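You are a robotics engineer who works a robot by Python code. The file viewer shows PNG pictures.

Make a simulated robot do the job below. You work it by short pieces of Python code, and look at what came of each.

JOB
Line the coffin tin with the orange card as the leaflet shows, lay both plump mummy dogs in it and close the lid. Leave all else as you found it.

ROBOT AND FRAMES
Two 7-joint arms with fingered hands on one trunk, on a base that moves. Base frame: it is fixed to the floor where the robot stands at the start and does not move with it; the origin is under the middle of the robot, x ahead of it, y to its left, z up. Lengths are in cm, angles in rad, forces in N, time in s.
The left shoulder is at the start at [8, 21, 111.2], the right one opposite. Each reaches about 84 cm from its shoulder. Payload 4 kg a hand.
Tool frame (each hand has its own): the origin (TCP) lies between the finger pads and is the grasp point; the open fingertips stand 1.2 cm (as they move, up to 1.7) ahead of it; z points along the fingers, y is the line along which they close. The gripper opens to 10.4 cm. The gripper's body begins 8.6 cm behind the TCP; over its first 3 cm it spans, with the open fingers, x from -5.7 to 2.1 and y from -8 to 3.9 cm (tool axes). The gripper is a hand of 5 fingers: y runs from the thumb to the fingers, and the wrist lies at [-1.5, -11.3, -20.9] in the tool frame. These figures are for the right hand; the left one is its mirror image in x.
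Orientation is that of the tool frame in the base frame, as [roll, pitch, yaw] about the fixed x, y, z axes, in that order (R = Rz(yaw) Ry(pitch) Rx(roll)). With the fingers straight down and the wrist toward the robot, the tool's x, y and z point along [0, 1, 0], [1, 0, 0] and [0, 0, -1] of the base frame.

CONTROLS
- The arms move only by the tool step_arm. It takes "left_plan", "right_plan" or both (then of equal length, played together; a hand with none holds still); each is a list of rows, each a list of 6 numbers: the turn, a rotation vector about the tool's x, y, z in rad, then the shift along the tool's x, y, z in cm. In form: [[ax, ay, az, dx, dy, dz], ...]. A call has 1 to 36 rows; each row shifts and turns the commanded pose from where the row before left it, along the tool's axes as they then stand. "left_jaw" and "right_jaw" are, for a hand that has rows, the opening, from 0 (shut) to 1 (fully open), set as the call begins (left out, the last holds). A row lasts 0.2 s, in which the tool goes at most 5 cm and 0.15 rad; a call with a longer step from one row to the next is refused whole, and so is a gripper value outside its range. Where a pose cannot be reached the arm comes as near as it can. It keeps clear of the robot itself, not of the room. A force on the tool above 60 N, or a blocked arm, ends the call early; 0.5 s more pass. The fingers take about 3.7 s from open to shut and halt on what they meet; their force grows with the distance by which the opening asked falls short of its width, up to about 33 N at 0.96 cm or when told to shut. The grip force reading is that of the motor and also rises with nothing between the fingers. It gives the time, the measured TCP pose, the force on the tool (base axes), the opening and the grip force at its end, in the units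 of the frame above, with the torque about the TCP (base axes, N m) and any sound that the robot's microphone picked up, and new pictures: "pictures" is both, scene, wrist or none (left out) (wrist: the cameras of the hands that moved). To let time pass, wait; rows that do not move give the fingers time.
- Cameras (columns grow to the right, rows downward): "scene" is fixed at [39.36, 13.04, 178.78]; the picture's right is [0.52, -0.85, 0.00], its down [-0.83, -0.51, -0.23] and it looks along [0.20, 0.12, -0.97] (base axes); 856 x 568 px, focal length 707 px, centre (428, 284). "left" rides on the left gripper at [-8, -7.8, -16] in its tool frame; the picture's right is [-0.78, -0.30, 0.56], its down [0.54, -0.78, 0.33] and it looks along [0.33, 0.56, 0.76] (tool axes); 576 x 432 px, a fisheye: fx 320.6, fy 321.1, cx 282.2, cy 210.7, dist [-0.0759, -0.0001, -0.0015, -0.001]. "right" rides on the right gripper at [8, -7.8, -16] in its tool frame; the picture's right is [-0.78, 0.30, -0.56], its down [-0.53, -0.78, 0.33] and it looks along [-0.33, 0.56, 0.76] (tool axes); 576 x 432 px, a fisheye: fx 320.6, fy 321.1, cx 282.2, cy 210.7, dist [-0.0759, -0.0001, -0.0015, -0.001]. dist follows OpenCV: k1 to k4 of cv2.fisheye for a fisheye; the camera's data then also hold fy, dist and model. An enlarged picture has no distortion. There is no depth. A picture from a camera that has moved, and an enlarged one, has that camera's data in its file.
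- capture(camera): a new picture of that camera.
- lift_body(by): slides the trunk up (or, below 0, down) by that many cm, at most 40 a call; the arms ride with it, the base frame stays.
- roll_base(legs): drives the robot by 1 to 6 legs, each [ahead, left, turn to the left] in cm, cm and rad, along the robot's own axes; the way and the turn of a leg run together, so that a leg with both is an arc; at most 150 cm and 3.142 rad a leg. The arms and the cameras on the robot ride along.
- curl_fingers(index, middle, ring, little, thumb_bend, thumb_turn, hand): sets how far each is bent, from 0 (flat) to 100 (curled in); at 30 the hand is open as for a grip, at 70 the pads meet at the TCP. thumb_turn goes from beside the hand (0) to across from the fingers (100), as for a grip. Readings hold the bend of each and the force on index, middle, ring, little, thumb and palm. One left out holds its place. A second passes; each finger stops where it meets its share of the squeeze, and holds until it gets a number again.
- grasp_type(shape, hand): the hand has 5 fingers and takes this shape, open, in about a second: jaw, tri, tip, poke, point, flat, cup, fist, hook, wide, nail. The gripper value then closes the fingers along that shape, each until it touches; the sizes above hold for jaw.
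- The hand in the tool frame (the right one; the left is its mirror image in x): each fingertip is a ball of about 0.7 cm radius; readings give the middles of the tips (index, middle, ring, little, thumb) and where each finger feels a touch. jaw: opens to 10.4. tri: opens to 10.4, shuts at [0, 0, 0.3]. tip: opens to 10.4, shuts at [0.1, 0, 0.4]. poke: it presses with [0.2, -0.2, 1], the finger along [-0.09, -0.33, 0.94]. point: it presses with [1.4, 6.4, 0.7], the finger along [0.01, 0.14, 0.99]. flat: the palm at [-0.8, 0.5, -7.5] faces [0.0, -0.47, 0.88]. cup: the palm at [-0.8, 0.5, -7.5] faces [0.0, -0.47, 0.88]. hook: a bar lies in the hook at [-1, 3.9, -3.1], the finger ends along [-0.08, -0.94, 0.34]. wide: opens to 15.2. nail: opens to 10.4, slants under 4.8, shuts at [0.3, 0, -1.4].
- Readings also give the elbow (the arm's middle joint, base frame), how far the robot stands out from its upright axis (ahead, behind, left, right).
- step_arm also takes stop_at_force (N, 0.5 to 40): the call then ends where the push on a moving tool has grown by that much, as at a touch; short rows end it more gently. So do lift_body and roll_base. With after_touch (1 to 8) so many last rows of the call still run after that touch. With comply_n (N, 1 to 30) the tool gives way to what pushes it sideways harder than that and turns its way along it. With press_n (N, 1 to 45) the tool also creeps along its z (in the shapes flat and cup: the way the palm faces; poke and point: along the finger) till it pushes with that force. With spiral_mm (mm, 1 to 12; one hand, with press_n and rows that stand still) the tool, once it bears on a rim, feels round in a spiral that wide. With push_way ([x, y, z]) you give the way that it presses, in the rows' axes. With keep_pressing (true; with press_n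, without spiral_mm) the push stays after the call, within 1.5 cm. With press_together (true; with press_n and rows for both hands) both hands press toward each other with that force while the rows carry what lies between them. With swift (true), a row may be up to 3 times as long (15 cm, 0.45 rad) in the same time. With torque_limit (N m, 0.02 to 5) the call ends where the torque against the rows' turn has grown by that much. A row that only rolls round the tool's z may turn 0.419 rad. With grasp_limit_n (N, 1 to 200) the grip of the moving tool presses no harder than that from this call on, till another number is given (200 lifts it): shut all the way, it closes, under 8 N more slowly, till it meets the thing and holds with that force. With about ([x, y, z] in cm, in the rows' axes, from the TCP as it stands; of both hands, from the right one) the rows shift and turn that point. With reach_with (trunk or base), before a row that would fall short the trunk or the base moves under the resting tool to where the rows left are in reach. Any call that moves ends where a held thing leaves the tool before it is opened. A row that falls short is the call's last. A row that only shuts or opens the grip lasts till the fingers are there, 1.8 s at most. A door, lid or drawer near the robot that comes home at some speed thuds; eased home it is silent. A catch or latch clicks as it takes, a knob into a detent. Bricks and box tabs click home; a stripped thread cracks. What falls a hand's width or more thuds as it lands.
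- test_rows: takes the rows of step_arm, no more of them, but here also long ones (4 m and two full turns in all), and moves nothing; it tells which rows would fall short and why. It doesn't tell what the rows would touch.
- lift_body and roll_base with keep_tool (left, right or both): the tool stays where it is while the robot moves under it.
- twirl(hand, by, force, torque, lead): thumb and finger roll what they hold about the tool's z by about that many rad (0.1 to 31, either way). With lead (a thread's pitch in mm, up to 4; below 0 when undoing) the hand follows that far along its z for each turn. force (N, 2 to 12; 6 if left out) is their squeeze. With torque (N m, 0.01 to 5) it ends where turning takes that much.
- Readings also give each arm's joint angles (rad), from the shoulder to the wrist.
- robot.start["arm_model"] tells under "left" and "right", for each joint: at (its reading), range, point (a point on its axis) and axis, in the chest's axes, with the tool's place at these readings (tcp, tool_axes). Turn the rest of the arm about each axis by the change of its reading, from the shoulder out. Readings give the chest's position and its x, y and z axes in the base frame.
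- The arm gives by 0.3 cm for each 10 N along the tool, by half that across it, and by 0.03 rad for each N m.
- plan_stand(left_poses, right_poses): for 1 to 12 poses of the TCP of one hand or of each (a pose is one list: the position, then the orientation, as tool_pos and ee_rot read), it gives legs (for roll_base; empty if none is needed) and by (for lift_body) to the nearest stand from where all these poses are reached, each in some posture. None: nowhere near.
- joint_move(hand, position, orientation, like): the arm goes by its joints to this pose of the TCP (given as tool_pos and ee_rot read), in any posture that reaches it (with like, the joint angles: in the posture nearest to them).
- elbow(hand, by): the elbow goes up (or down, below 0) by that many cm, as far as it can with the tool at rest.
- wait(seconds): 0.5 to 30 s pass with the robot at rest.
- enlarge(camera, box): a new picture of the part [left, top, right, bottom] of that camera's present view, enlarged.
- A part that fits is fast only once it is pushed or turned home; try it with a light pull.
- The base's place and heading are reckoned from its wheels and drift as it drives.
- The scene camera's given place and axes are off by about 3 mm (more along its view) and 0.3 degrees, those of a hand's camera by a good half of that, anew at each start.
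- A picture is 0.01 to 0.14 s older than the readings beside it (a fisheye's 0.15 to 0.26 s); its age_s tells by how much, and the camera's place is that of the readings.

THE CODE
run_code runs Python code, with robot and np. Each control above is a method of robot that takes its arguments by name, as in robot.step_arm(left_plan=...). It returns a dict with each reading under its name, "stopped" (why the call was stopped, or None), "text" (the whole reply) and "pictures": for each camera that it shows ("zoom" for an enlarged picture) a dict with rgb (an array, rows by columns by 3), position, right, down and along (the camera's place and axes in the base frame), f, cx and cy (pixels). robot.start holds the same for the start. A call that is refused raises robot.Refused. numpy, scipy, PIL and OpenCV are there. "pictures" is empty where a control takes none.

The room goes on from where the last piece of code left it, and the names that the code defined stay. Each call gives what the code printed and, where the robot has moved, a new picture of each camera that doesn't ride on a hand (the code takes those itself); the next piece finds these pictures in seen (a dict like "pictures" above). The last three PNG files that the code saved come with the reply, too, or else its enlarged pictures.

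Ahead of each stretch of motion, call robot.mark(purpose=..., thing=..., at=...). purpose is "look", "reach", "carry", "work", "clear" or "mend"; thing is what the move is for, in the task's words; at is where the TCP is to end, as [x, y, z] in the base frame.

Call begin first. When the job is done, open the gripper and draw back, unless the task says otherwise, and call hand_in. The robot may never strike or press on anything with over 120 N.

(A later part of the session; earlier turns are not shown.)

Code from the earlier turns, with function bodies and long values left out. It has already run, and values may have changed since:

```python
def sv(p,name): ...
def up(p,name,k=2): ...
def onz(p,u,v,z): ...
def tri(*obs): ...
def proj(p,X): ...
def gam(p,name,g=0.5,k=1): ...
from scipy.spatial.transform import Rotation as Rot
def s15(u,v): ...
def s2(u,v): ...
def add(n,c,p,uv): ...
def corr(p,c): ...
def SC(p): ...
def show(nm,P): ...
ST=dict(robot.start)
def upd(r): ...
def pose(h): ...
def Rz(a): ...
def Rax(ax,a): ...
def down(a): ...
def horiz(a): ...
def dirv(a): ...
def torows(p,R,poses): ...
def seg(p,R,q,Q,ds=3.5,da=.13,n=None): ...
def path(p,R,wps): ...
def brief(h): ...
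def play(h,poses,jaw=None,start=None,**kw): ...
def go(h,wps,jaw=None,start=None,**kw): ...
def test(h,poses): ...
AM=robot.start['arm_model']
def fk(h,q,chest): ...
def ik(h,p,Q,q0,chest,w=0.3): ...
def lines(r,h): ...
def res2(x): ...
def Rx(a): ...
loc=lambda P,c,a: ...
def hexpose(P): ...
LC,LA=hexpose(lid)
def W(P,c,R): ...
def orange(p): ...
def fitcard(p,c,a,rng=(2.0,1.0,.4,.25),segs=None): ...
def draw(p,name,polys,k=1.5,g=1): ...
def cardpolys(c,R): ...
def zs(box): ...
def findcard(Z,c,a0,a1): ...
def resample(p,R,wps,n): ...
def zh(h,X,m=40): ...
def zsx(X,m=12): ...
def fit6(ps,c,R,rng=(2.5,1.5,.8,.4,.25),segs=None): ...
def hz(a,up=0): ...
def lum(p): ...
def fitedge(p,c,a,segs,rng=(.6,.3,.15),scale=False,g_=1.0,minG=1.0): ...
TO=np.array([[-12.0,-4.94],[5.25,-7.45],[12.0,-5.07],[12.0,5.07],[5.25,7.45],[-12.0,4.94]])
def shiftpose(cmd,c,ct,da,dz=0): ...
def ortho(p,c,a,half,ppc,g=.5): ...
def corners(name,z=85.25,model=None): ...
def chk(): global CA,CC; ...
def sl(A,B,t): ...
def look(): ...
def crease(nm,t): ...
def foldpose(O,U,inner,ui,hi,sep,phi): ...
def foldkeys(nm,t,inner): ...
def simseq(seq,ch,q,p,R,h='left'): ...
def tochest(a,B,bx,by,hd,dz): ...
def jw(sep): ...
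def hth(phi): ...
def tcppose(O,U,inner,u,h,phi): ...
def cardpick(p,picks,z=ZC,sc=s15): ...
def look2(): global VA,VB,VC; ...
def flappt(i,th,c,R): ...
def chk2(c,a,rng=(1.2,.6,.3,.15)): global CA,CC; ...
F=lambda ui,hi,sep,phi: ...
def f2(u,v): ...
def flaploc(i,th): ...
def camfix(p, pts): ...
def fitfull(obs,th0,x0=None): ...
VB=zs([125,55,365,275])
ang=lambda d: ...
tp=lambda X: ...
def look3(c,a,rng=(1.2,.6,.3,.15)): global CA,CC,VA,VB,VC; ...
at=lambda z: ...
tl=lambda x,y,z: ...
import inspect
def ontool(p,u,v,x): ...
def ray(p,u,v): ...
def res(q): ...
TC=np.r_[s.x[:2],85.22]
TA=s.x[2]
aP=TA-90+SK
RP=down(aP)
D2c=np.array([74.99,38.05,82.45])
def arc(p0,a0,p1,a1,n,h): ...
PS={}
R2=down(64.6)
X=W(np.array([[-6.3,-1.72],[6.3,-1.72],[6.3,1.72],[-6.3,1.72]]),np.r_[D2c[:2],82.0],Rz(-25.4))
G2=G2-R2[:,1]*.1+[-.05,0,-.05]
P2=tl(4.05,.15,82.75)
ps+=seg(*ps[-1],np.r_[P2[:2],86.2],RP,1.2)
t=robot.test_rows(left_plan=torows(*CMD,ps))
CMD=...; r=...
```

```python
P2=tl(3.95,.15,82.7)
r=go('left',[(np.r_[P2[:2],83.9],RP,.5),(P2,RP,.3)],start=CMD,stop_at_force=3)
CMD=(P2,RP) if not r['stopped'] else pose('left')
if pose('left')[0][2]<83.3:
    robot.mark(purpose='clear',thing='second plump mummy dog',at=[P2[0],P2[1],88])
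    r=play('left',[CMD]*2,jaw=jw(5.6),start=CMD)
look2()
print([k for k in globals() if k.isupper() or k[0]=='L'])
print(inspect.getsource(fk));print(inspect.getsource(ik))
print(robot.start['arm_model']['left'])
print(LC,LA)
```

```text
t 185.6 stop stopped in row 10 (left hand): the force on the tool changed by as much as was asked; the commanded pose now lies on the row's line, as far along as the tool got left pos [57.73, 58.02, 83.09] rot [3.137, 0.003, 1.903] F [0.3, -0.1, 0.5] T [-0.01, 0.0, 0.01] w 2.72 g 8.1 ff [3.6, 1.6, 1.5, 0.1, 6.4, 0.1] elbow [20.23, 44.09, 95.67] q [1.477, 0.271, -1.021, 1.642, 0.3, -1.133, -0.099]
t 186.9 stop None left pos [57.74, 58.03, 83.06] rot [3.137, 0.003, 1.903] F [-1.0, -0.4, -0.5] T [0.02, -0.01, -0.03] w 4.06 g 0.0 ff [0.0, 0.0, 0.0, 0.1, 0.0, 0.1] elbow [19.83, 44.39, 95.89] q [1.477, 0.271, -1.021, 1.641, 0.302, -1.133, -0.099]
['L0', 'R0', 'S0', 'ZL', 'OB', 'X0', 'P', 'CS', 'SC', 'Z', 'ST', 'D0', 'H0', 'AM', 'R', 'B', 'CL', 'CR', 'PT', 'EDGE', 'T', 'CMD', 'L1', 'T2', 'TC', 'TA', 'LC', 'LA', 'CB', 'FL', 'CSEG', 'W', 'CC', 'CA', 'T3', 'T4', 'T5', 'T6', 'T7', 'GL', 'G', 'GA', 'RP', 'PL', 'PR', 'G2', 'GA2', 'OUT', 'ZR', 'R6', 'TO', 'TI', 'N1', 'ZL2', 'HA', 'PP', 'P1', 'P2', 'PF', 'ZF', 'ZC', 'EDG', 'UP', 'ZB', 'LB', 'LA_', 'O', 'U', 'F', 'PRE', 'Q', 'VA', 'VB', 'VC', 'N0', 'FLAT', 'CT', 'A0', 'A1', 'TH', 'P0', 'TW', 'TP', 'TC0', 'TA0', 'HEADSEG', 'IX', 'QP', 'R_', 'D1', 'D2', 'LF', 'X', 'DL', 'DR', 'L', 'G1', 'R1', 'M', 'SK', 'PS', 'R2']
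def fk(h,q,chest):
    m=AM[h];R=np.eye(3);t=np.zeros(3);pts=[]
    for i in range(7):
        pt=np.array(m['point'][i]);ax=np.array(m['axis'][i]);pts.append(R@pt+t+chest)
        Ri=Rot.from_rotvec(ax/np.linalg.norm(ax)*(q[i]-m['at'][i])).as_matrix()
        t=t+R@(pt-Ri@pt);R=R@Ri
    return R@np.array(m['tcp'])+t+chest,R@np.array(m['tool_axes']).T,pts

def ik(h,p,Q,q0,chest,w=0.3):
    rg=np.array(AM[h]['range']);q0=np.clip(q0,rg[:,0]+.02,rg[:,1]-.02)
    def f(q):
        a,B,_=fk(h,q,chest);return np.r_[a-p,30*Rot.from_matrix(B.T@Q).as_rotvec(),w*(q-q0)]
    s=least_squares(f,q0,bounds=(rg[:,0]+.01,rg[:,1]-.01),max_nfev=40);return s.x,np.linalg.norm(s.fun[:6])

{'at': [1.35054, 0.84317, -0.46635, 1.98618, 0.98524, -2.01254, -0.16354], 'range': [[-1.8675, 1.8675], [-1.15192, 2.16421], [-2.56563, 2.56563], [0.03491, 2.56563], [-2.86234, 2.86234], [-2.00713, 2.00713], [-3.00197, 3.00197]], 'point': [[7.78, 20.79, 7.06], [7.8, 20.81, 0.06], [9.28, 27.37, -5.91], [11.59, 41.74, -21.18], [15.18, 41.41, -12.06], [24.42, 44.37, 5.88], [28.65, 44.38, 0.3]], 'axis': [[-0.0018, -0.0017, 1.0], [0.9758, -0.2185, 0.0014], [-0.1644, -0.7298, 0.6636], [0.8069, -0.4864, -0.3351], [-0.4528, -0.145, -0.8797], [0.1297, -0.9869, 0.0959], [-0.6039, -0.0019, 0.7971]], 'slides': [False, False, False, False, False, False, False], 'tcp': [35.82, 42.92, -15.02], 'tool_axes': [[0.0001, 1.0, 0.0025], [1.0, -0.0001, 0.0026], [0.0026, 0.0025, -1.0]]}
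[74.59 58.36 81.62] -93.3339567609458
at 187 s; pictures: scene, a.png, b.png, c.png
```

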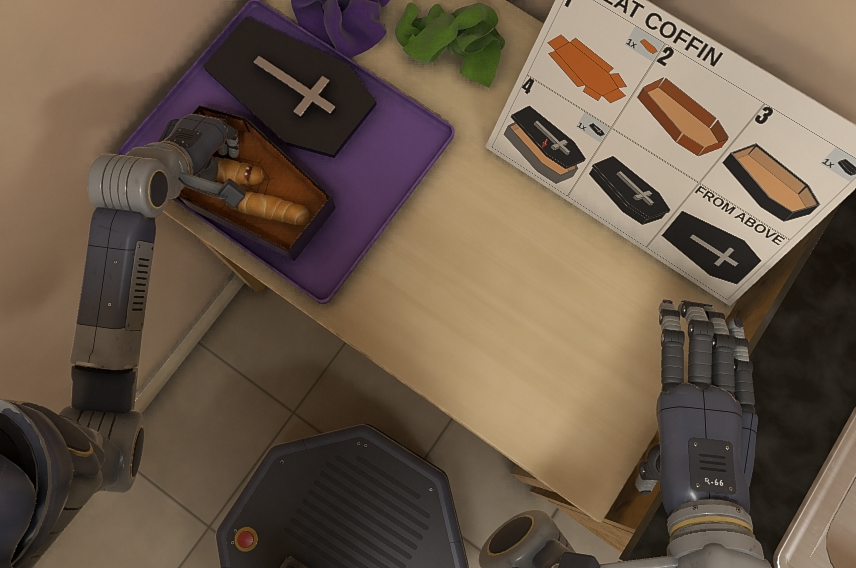

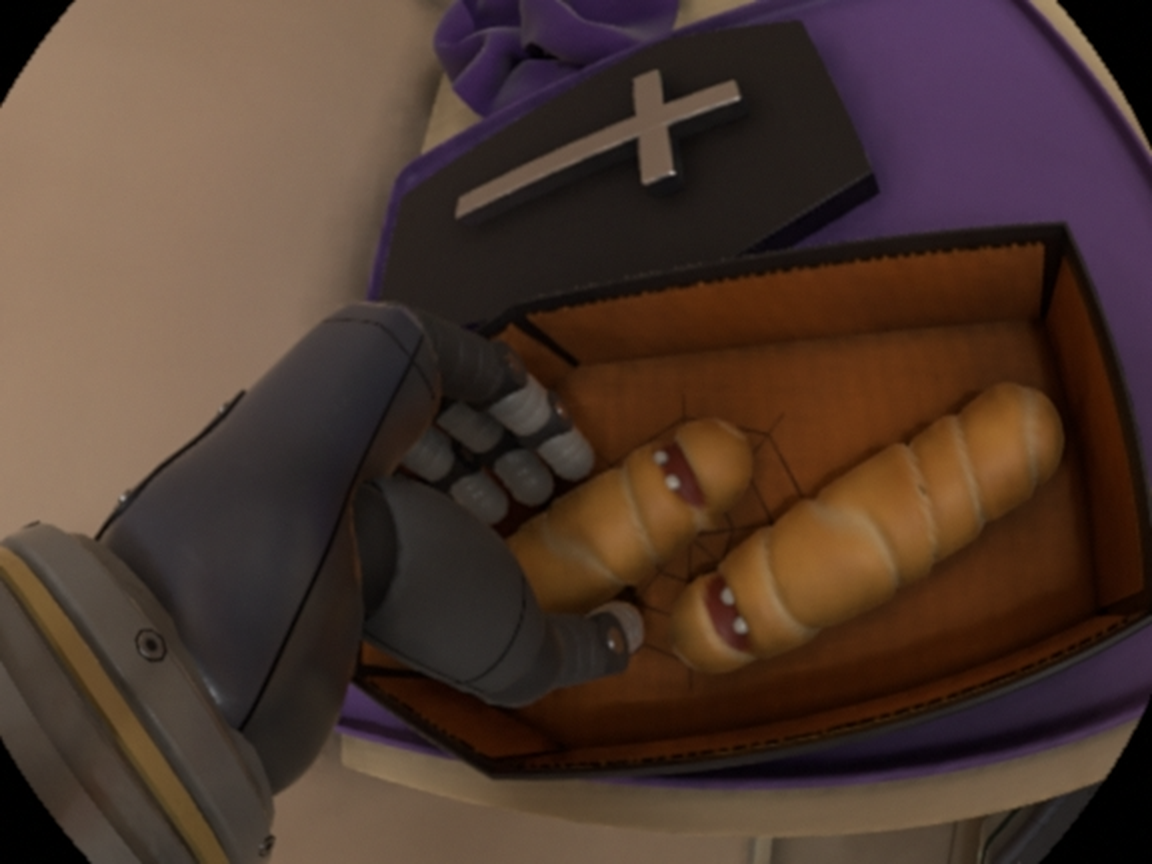

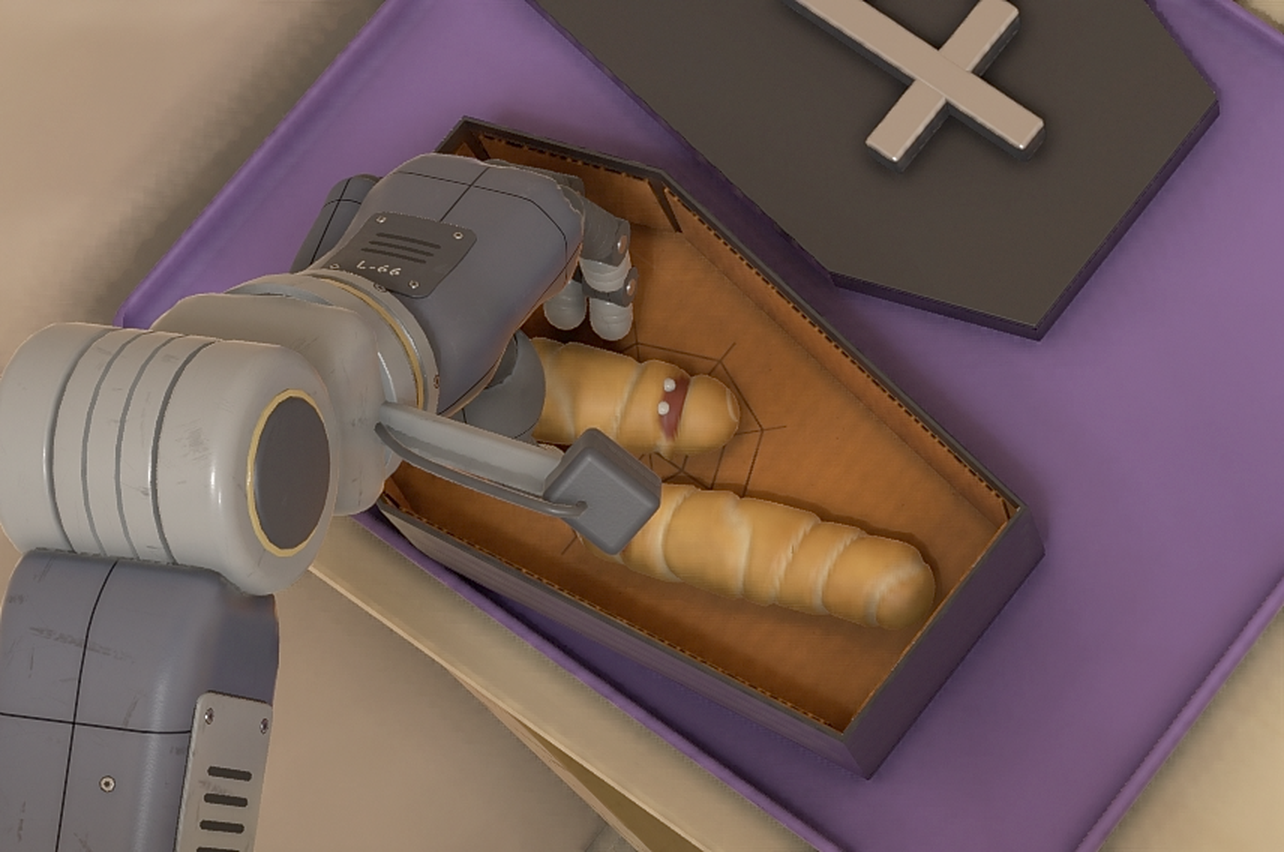

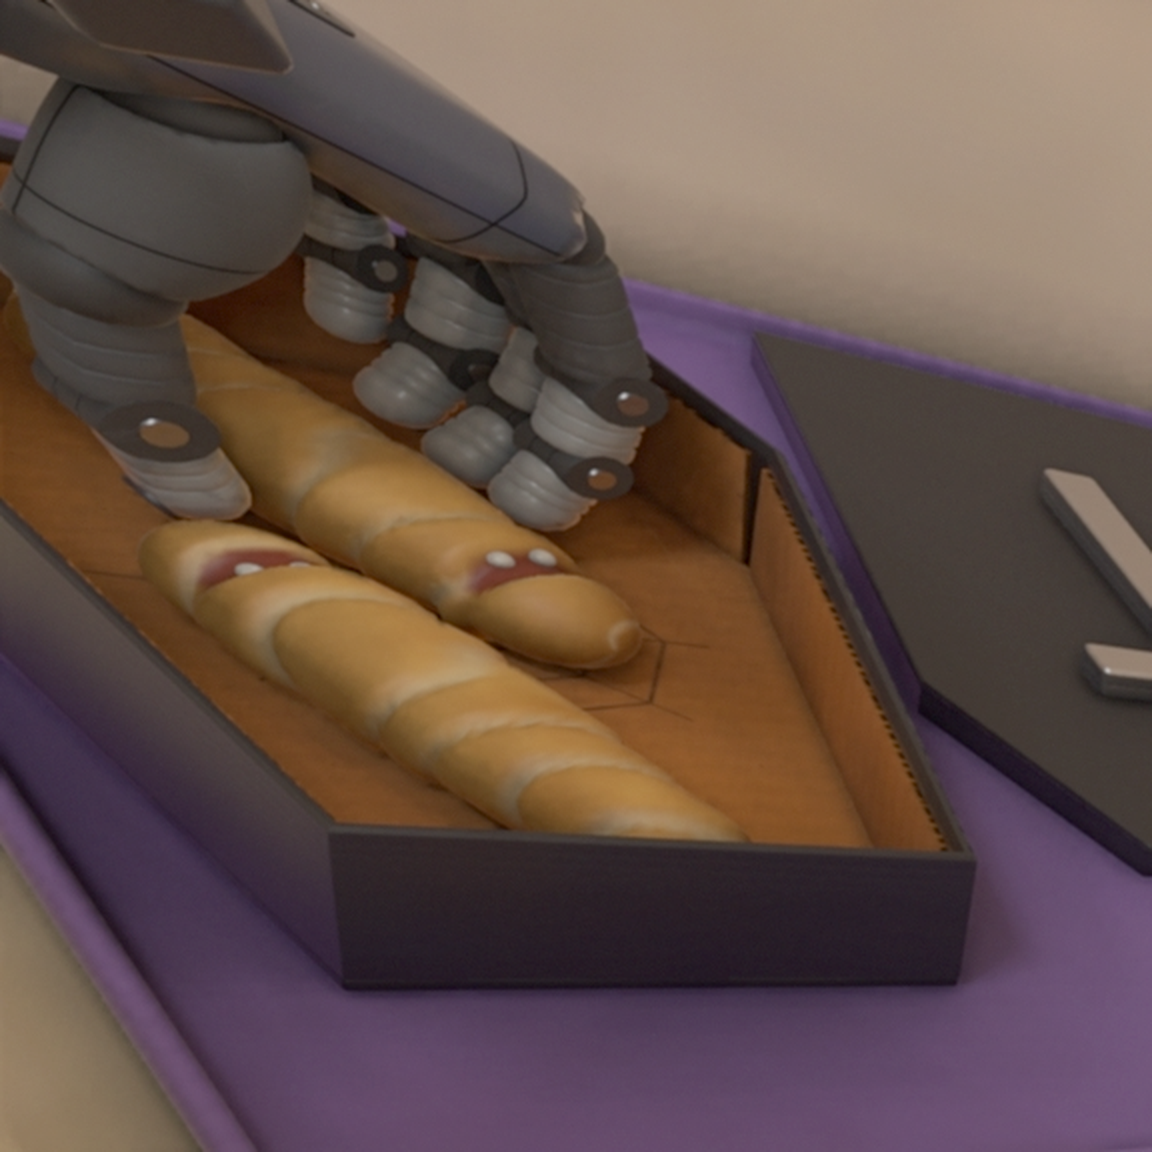

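```python
LO=np.array([[-12.4,-5.26],[5.37,-7.89],[12.4,-5.32],[12.4,5.32],[5.37,7.89],[-12.4,5.26]])
LSEG=[(LO[i],LO[(i+1)%6]) for i in range(6)]
LZ=zsx(W(LO,LC,Rz(LA)),10)
c,a=fitedge(LZ,LC,LA,LSEG,rng=(.25,.12))
draw(LZ,'a.png',[(W(LO,c,Rz(a)),(0,255,0),True)],k=1.5,g=.6)
gl=np.r_[W([0.3,0],LC,Rz(LA))[0][:2],82.9];aL=LA+90
pl=tl(.3,0,86.6);aT=TA-270
wp=[(np.r_[CMD[0][:2],88.2],RP),(gl+[0,0,5],down(aL)),(gl,down(aL)),(gl+[0,0,6],down(aL))]
mid=[((73,56,90.5),-15),((70,53,91),-35),((66,50.5,91),-60),((62,49,91),-90),((59,49,91),-120),((57.8,51,90.5),-150),((57.7,53,90),-170)]
wp+=[(np.array(p),down(a)) for p,a in mid]+[(pl+[0,0,2.5],down(aT)),(pl,down(aT))]
for ex in (0,-3,-6,-10,-15):
    print(ex,robot.test_rows(left_plan=torows(*CMD,wp+[(pl,down(aT+ex))]))['text'].split('\n')[0])
q=np.array(ST['left_joint angles']);ch=np.array(ST['chest position'])
for p,Q in wp:
    q,e=ik('left',p,Q,q,ch);q,e=ik('left',p,Q,q,ch);pts=fk('left',q,ch)[2];print(p.round(1),q.round(2),round(e,2),pts[3].round(0),pts[5].round(0))
```

```text
fit [74.521, 58.419, 81.62] -93.58 sc 1.0 n 274 / 276 med 0.021 [-0.02, -0.02, 0.01, -0.02, -0.02, 0.01]
0 left hand would fall short: row 12, 13, 14 (row 12: joint 7 at its end (1 is at the shoulder); short by 0.3 cm and 0.052 rad; another posture of the arm reaches the last pose; with reach_with the robot looks for a place from which the rows are in reach)
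-3 left hand would fall short: row 12, 13, 14 (row 12: joint 7 at its end (1 is at the shoulder); short by 0.3 cm and 0.052 rad; another posture of the arm reaches the last pose; with reach_with the robot looks for a place from which the rows are in reach)
-6 left hand would fall short: row 12, 13, 14 (row 12: joint 7 at its end (1 is at the shoulder); short by 0.3 cm and 0.052 rad; another posture of the arm reaches the last pose; with reach_with the robot looks for a place from which the rows are in reach)
-10 left hand would fall short: row 12, 13, 14 (row 12: joint 7 at its end (1 is at the shoulder); short by 0.3 cm and 0.052 rad; another posture of the arm reaches the last pose; with reach_with the robot looks for a place from which the rows are in reach)
-15 left hand would fall short: row 12, 13, 14 (row 12: joint 7 at its end (1 is at the shoulder); short by 0.3 cm and 0.052 rad; another posture of the arm reaches the last pose; with reach_with the robot looks for a place from which the rows are in reach)
[57.7 58.  88.2] [ 1.44  0.36 -0.99  1.74  0.34 -1.28 -0.03] 0.0 [21. 47. 97.] [ 47.  56. 109.]
[74.6 58.1 87.9] [ 0.87  0.87 -0.81  0.97  0.79 -1.03 -0.33] 0.0 [ 34.  55. 105.] [ 63.  60. 109.]
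[74.6 58.1 82.9] [ 0.84  0.83 -0.82  0.85  0.81 -0.9  -0.4 ] 0.0 [ 34.  54. 104.] [ 63.  60. 104.]
[74.6 58.1 88.9] [ 0.87  0.88 -0.81  0.99  0.79 -1.05 -0.32] 0.0 [ 34.  55. 105.] [ 63.  60. 110.]
[73.  56.  90.5] [ 0.91  0.88 -0.82  1.06  0.91 -1.15 -0.51] 0.0 [ 33.  55. 105.] [ 62.  60. 111.]
[70 53 91] [ 0.94  0.87 -0.82  1.1   1.08 -1.31 -0.85] 0.0 [ 33.  56. 105.] [ 62.  61. 112.]
[66.  50.5 91. ] [ 0.95  0.89 -0.85  1.09  1.24 -1.52 -1.22] 0.0 [ 33.  56. 105.] [ 62.  61. 112.]
[62 49 91] [ 0.91  0.94 -0.9   1.02  1.35 -1.77 -1.63] 0.0 [ 34.  57. 107.] [ 63.  60. 112.]
[59 49 91] [ 0.85  1.02 -1.    0.95  1.37 -1.98 -2.05] 0.0 [ 36.  57. 109.] [ 66.  58. 112.]
[57.8 51.  90.5] [ 0.81  1.2  -1.4   0.87  1.54 -2.   -2.52] 0.0 [ 39.  58. 114.] [ 68.  55. 111.]
[57.7 53.  90. ] [ 0.78  1.27 -1.57  0.85  1.52 -2.   -2.85] 0.0 [ 40.  58. 116.] [ 69.  53. 111.]
[57.7 54.4 89.1] [ 0.78  1.34 -1.77  0.93  1.57 -1.91 -2.99] 1.0 [ 40.  59. 119.] [ 68.  52. 110.]
[57.7 54.4 86.6] [ 0.76  1.31 -1.81  0.9   1.57 -1.85 -2.99] 1.39 [ 41.  58. 118.] [ 68.  51. 108.]
at 187 s; pictures: scene, a.png
```

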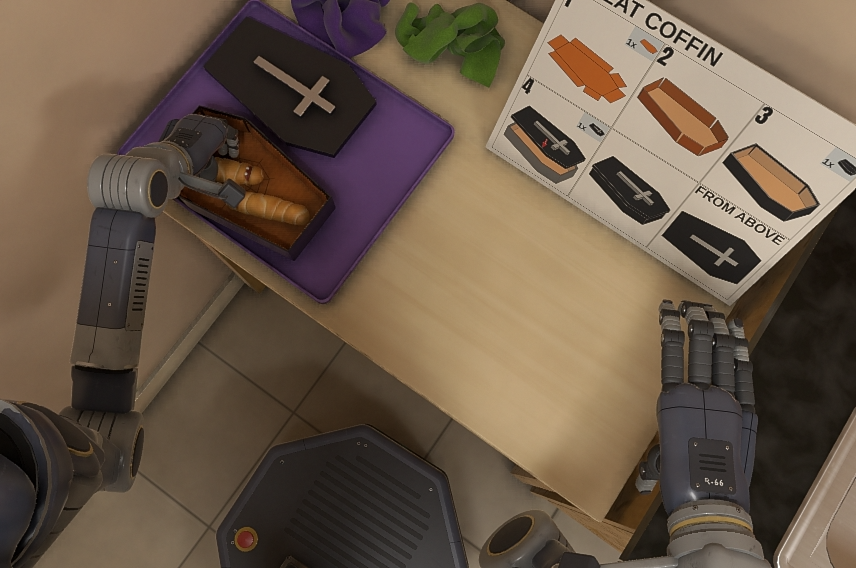

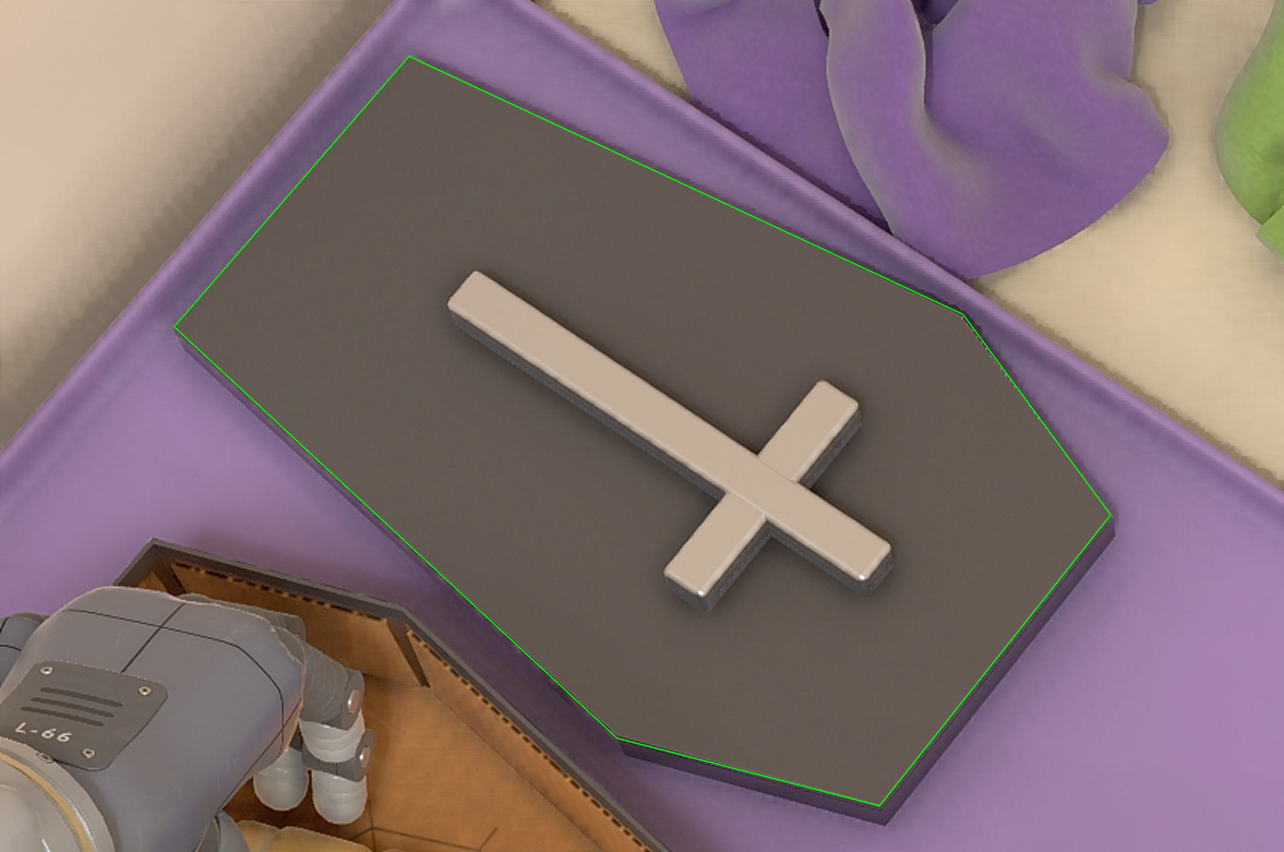

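```python
LC=c.copy();LA=a
from scipy.optimize import minimize
rg=np.array(AM['left']['range'])
def best(p,Q,dx=0,dy=0,dz=0,hd=0,q0=[.78,1.2,-1.5,.9,1.5,-1.95,-2.95]):
    c0=ch+[dx,dy,dz];Rb=Rz(hd);pp=Rb.T@(p-c0);QQ=Rb.T@Q;z=np.zeros(3)
    def eq(x):
        a,B,_=fk('left',x[:7],z);return np.r_[(a-pp)/30,Rot.from_matrix(B.T@QQ).as_rotvec()]
    s=minimize(lambda x:-x[7],np.r_[q0,0],constraints=[dict(type='eq',fun=eq),dict(type='ineq',fun=lambda x:np.r_[x[:7]-rg[:,0],rg[:,1]-x[:7]]-x[7])],method='SLSQP')
    pts=fk('left',s.x[:7],z)[2]
    return round(s.x[7],3),s.x[:7].round(2),(Rb@pts[3]+c0).round(0),s.success
for kw in [{},dict(dz=-5),dict(dz=-10),dict(dz=5),dict(dx=4),dict(dx=7),dict(dy=5),dict(dx=4,dy=4),dict(hd=-10),dict(hd=-15),dict(hd=-20),dict(hd=-15,dz=5),dict(dx=7,dz=6)]:
    print(kw,best(pl,down(aT),**kw))
for ax in (0,1):
    for d in (-8,8):
        print(ax,d,best(pl,down(aT)@Rot.from_rotvec(np.eye(3)[ax]*np.radians(d)).as_matrix()))
print([l for l in r['text'].split('\n') if l.startswith(('trunk','stands'))])
```

```text
{} (np.float64(-0.074), array([ 0.73,  1.3 , -1.8 ,  0.81,  1.57, -1.86, -3.08]), array([ 41.,  58., 118.]), True)
{'dz': -5} (np.float64(-0.028), array([ 0.78,  1.37, -1.72,  0.91,  1.57, -1.97, -3.03]), array([ 41.,  59., 115.]), True)
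{'dz': -10} (np.float64(-0.0), array([ 0.79,  1.5 , -1.77,  0.98,  1.72, -2.01, -3.  ]), array([ 40.,  60., 114.]), True)
{'dz': 5} (np.float64(-0.138), array([ 0.66,  1.22, -1.86,  0.67,  1.57, -1.77, -3.14]), array([ 42.,  56., 121.]), True)
{'dx': 4} (np.float64(0.025), array([ 0.88,  1.3 , -1.84,  1.05,  1.57, -1.85, -2.98]), array([ 42.,  61., 118.]), True)
{'dx': 7} (np.float64(0.083), array([ 0.98,  1.31, -1.87,  1.2 ,  1.57, -1.83, -2.92]), array([ 43.,  62., 118.]), True)
{'dy': 5} (np.float64(0.067), array([ 0.68,  1.27, -1.75,  0.9 ,  1.57, -1.88, -2.94]), array([ 42.,  62., 117.]), True)
{'dx': 4, 'dy': 4} (np.float64(0.139), array([ 0.84,  1.27, -1.8 ,  1.11,  1.57, -1.86, -2.86]), array([ 43.,  64., 117.]), True)
{'hd': -10} (np.float64(-0.036), array([ 1.05,  1.31, -1.85,  0.99,  1.57, -1.84, -3.04]), array([ 42.,  59., 118.]), True)
{'hd': -15} (np.float64(-0.034), array([ 1.2 ,  1.33, -1.88,  1.05,  1.57, -1.83, -3.04]), array([ 42.,  59., 119.]), True)
{'hd': -20} (np.float64(-0.042), array([ 1.34,  1.34, -1.91,  1.1 ,  1.57, -1.82, -3.04]), array([ 42.,  59., 119.]), True)
{'hd': -15, 'dz': 5} (np.float64(-0.081), array([ 1.14,  1.25, -1.96,  0.93,  1.57, -1.72, -3.08]), array([ 43.,  57., 122.]), True)
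{'dx': 7, 'dz': 6} (np.float64(0.025), array([ 0.91,  1.23, -1.98,  1.05,  1.57, -1.69, -2.98]), array([ 44.,  61., 122.]), True)
0 -8 (np.float64(-0.19), array([ 0.58,  1.27, -1.81,  0.56,  1.57, -1.98, -3.19]), array([ 44.,  54., 117.]), True)
0 8 (np.float64(0.006), array([ 0.86,  1.33, -1.83,  1.02,  1.57, -1.73, -3.  ]), array([ 39.,  60., 119.]), True)
1 -8 (np.float64(0.062), array([ 0.69,  1.33, -1.89,  0.87,  1.57, -1.83, -2.94]), array([ 42.,  57., 119.]), True)
1 8 (np.float64(-0.217), array([ 0.75,  1.27, -1.72,  0.73,  1.57, -1.9 , -3.22]), array([ 41.,  58., 117.]), True)
['trunk travel left (down, up): [-62.6, 21.4]', 'stands out: [51.0, 27.0, 48.6, 33.3]']
at 187 s; pictures: none, as the robot has not moved
```

```python
sc=SC(seen['scene'])
for z in (15,25): print('base',z,[onz(sc,u,v,z).round(1).tolist() for u,v in [(367,425),(440,470),(272,448),(218,530)]])
print('skirt',[onz(sc,u,v,0).round(1).tolist() for u,v in [(243,284),(165,378)]])
print('table',[onz(sc,u,v,80).round(1).tolist() for u,v in [(109,171),(600,521),(400,380)]])
for z in (0,20,35): print('leg',z,onz(sc,264,293,z).round(1))
for kw in [dict(dx=3,dy=4),dict(dx=3,dy=5),dict(dx=4,dy=4)]:
    for d in (0,-4): print(kw,d,best(pl,down(aT)@Rot.from_rotvec([0,np.radians(d),0]).as_matrix(),**kw))
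print([loc(onz(LZ,*s15(u,v),82.9)[None],LC,LA).round(2).tolist() for u,v in [(476,270),(447,305),(892,547),(863,583),(724,492),(758,454),(701,599),(822,379)]])
gam(zs([150,230,650,568]),'a.png',.6,1.5)
```

```text
base 15 [[37.3, 26.5, 15.0], [37.6, 7.2, 15.0], [21.8, 41.9, 15.0], [1.1, 42.0, 15.0]]
base 25 [[37.4, 25.6, 25.0], [37.7, 7.5, 25.0], [22.8, 40.2, 25.0], [3.4, 40.3, 25.0]]
skirt [[50.4, 74.6, 0.0], [20.2, 77.2, 0.0]]
table [[49.1, 73.8, 80.0], [43.8, -12.3, 80.0], [45.7, 20.4, 80.0]]
leg 0 [51.3 68.6  0. ]
leg 20 [50.  62.3 20. ]
leg 35 [48.9 57.7 35. ]
{'dx': 3, 'dy': 4} 0 (np.float64(0.117), array([ 0.8 ,  1.27, -1.79,  1.06,  1.57, -1.87, -2.89]), array([ 43.,  63., 117.]), True)
{'dx': 3, 'dy': 4} -4 (np.float64(0.182), array([ 0.77,  1.32, -1.87,  1.08,  1.62, -1.83, -2.82]), array([ 44.,  63., 118.]), True)
{'dx': 3, 'dy': 5} 0 (np.float64(0.144), array([ 0.79,  1.27, -1.79,  1.07,  1.58, -1.86, -2.86]), array([ 43.,  64., 117.]), True)
{'dx': 3, 'dy': 5} -4 (np.float64(0.207), array([ 0.75,  1.34, -1.91,  1.09,  1.66, -1.8 , -2.8 ]), array([ 44.,  63., 119.]), True)
{'dx': 4, 'dy': 4} 0 (np.float64(0.139), array([ 0.84,  1.27, -1.8 ,  1.11,  1.57, -1.86, -2.86]), array([ 43.,  64., 117.]), True)
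{'dx': 4, 'dy': 4} -4 (np.float64(0.204), array([ 0.8 ,  1.33, -1.91,  1.13,  1.64, -1.8 , -2.8 ]), array([ 44.,  63., 119.]), True)
[[[-5.89, 0.6]], [[-5.87, -0.72]], [[8.59, 0.58]], [[8.59, -0.73]], [[3.85, -0.77]], [[3.91, 0.68]], [[5.29, -3.66]], [[3.96, 3.51]]]
at 187 s; pictures: a.png
```

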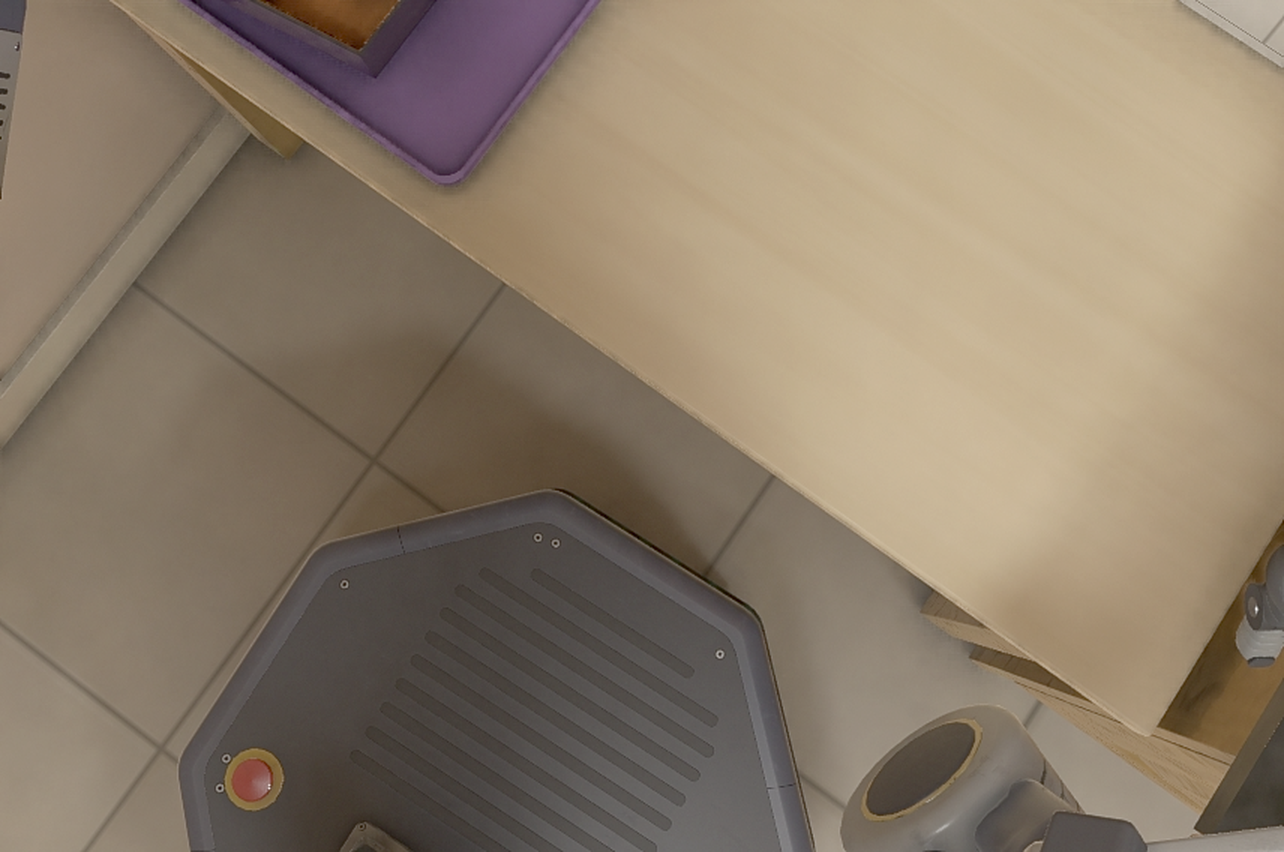

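```python
GX=1.3
TILT=Rot.from_rotvec([0,np.radians(-3),0]).as_matrix()
gl=np.r_[W([GX,-.06],LC,Rz(LA))[0][:2],82.9];aL=LA+90;RL=down(aL)@TILT
robot.mark(purpose='reach',thing='lid',at=gl.tolist())
ps=path(*CMD,[(np.r_[CMD[0][:2],85],RP,1),(np.r_[CMD[0][:2],87.8],RP,3)])
hv=np.r_[gl[:2]-[3.5,4],87.3]
A=arc(ps[-1][0],aP,hv,aL,6,1.2)
ps+=[(p,Q@Rot.from_rotvec([0,np.radians(-3)*(i+1)/6,0]).as_matrix()) for i,(p,Q) in enumerate(A)]
r=play('left',ps,start=CMD);CMD=ps[-1]
if not r['stopped']:
    TZ=zsx(W(TO,TC,Rz(TA)),14);gam(TZ,'b.png',.7,1.5)
    r=upd(robot.roll_base(legs=[[3.5,4,0]]));lines(r,'left')
    VA=robot.capture(camera='left')['pictures']['left']
    CRS=np.array([[-5.88,-.72],[3.87,-.72],[3.87,-3.62],[5.25,-3.62],[5.25,-.72],[8.59,-.72],[8.59,.6],[5.25,.6],[5.25,3.52],[3.9,3.52],[3.9,.6],[-5.88,.6]])
    draw(VA,'a.png',[(W(CRS,np.r_[LC[:2],82.9],Rz(LA)),(0,255,0),True),(W(np.vstack([np.linspace(a_,b_,8) for a_,b_ in LSEG]),LC,Rz(LA)),(0,255,0),True)],k=2)
```

```text
t 189.2 stop None left pos [71.05, 53.33, 87.28] rot [-3.136, 0.055, 1.513] F [-0.6, 0.3, 0.5] T [-0.01, 0.01, -0.02] w 4.07 g 0.1 ff [0.0, 0.0, 0.1, 0.0, 0.0, 0.1] elbow [30.16, 54.09, 102.1] q [0.984, 0.745, -0.934, 1.239, 0.744, -1.089, -0.178]
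clock: 190.7
left_tool_pos: [74.46, 57.27, 87.18]
left_ee_rot: [-3.138, 0.055, 1.515]
left_wrist_force: [-0.7, -0.2, 0.0]
left_wrist_torque: [0.02, 0.02, -0.05]
left_grip_width: 4.07
left_grasp_force: 0.0
left_shape: jaw
left_bend: [54.0, 53.0, 54.0, 54.0, 55.0, 100.0]
left_finger forces: [0.0, 0.0, 0.0, 0.0, 0.0, 0.0]
left_fingertips: [[-0.63, 2.82, 0.41], [1.05, 2.76, 0.45], [2.81, 2.78, 0.02], [4.22, 3.15, -1.19], [-0.02, -2.91, 0.32]]
left_joint angles: [0.986, 0.744, -0.934, 1.241, 0.742, -1.087, -0.178]
left_elbow: [33.39, 58.32, 102.39]
robot x, y, heading: [16.52, 20.06, 0.007]
chest position: [16.79, 20.35, 125.08]
at 191 s; pictures: scene, b.png, a.png
```

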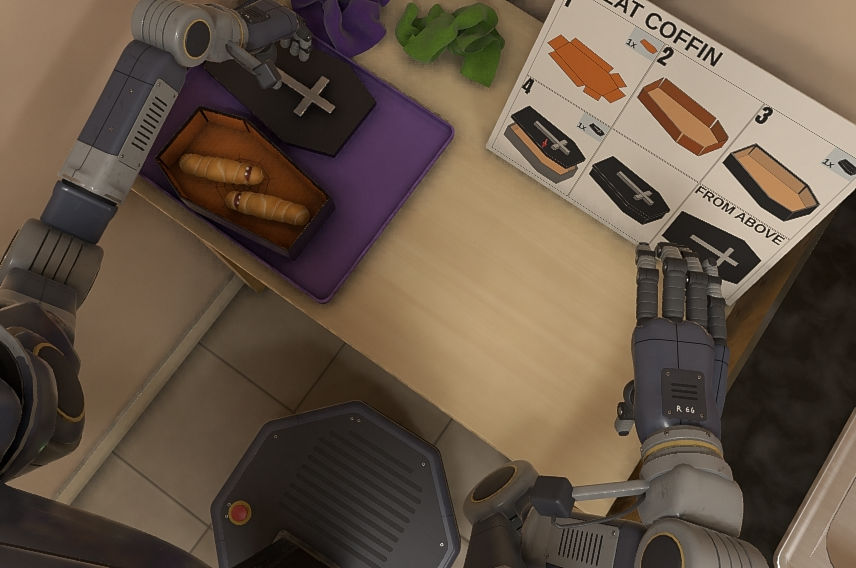

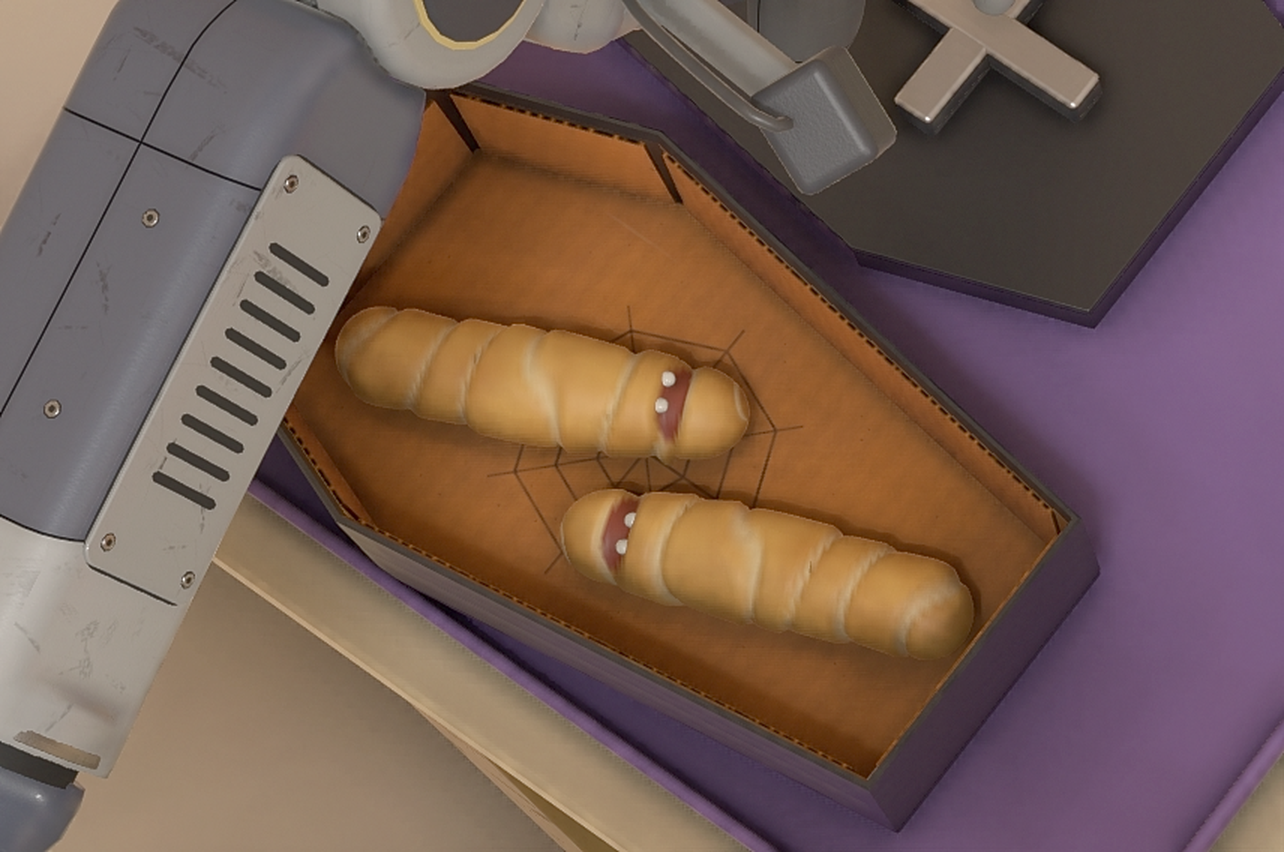

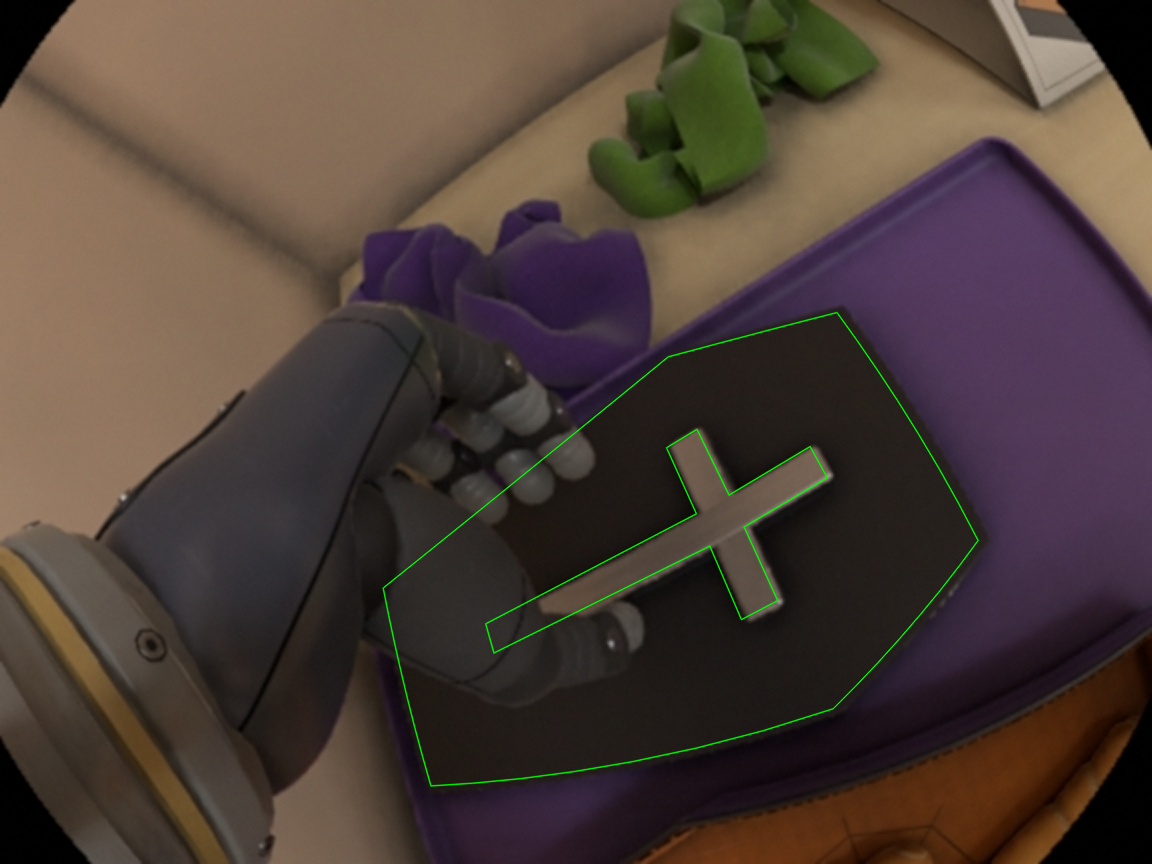

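```python
TZ=zsx(W(TO,TC,Rz(TA)),14)
corners('b.png',85.22)
TRZ=zh('right',W(TO,TC,Rz(TA)),5)
mid=[((73.5,55,90.5),-15),((70.5,52,91),-35),((66.5,49.5,91),-60),((62,48,91),-90),((59,48.5,91),-120),((57.8,51,90.5),-150),((57.7,53.8,90),-172)]
pl=tl(GX,0,86.6)
wp=[(gl,RL),(gl+[0,0,6],RL)]+[(np.array(p),down(a)@TILT) for p,a in mid]+[(pl+[0,0,2.5],down(aT)@TILT),(pl,down(aT)@TILT)]
ok=[]
for ex in (0,-4,-8,-12):
    t=robot.test_rows(left_plan=torows(*pose('left'),wp+[(pl,down(aT+ex)@TILT)]))['text'].split('\n')[0];print(ex,t);ok.append('every row' in t)
if ok[0]:
    CMD=pose('left')
    r=go('left',[(np.r_[gl[:2],83.6],RL,.5),(np.r_[gl[:2],82.6],RL,.2)],jaw=jw(3.9),start=CMD,stop_at_force=2.5)
    lines(r,'left')
    VA=robot.capture(camera='left')['pictures']['left']
    draw(VA,'a.png',[(W(CRS,np.r_[LC[:2],82.9],Rz(LA)),(0,255,0),True)],k=2)
    VC=zh('right',[gl],14);gam(VC,'c.png',.7,2)
```

```text
0 every row is in reach
-4 every row is in reach
-8 every row is in reach
-12 every row is in reach
t 193.8 stop stopped in row 13 (left hand): the force on the tool changed by as much as was asked; the commanded pose now lies on the row's line, as far along as the tool got left pos [74.46, 57.08, 83.06] rot [-3.141, 0.051, 1.505] F [0.0, -0.1, 1.5] T [-0.03, 0.0, 0.01] w 2.49 g 0.1 ff [0.0, 0.8, 0.1, 0.0, 0.1, 0.0] elbow [33.48, 56.78, 101.61] q [0.967, 0.693, -0.935, 1.15, 0.737, -0.983, -0.246]
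clock: 193.8
left_tool_pos: [74.46, 57.08, 83.06]
left_ee_rot: [-3.141, 0.051, 1.505]
left_wrist_force: [0.0, -0.1, 1.5]
left_wrist_torque: [-0.03, 0.0, 0.01]
left_grip_width: 2.49
left_grasp_force: 0.1
left_shape: jaw
left_bend: [60.0, 61.0, 60.0, 60.0, 61.0, 100.0]
left_finger forces: [0.0, 0.8, 0.1, 0.0, 0.1, 0.0]
left_fingertips: [[-0.64, 1.91, 0.39], [1.07, 1.96, 0.31], [2.78, 2.17, 0.0], [4.23, 2.34, -1.24], [0.04, -2.04, 0.29]]
left_touch: [-, [1.46, 1.72, 1.12], -, -, -]
left_joint angles: [0.967, 0.693, -0.935, 1.15, 0.737, -0.983, -0.246]
left_elbow: [33.48, 56.78, 101.61]
left joints allow a turn about the tool's z of: [1.222, -2.269]
robot x, y, heading: [16.5, 20.05, 0.005]
chest position: [16.58, 20.14, 125.19]
stopped in row 13 (left hand): the force on the tool changed by as much as was asked; the commanded pose now lies on the row's line, as far along as the tool got
at 194 s; pictures: scene, b.png, a.png, c.png
```

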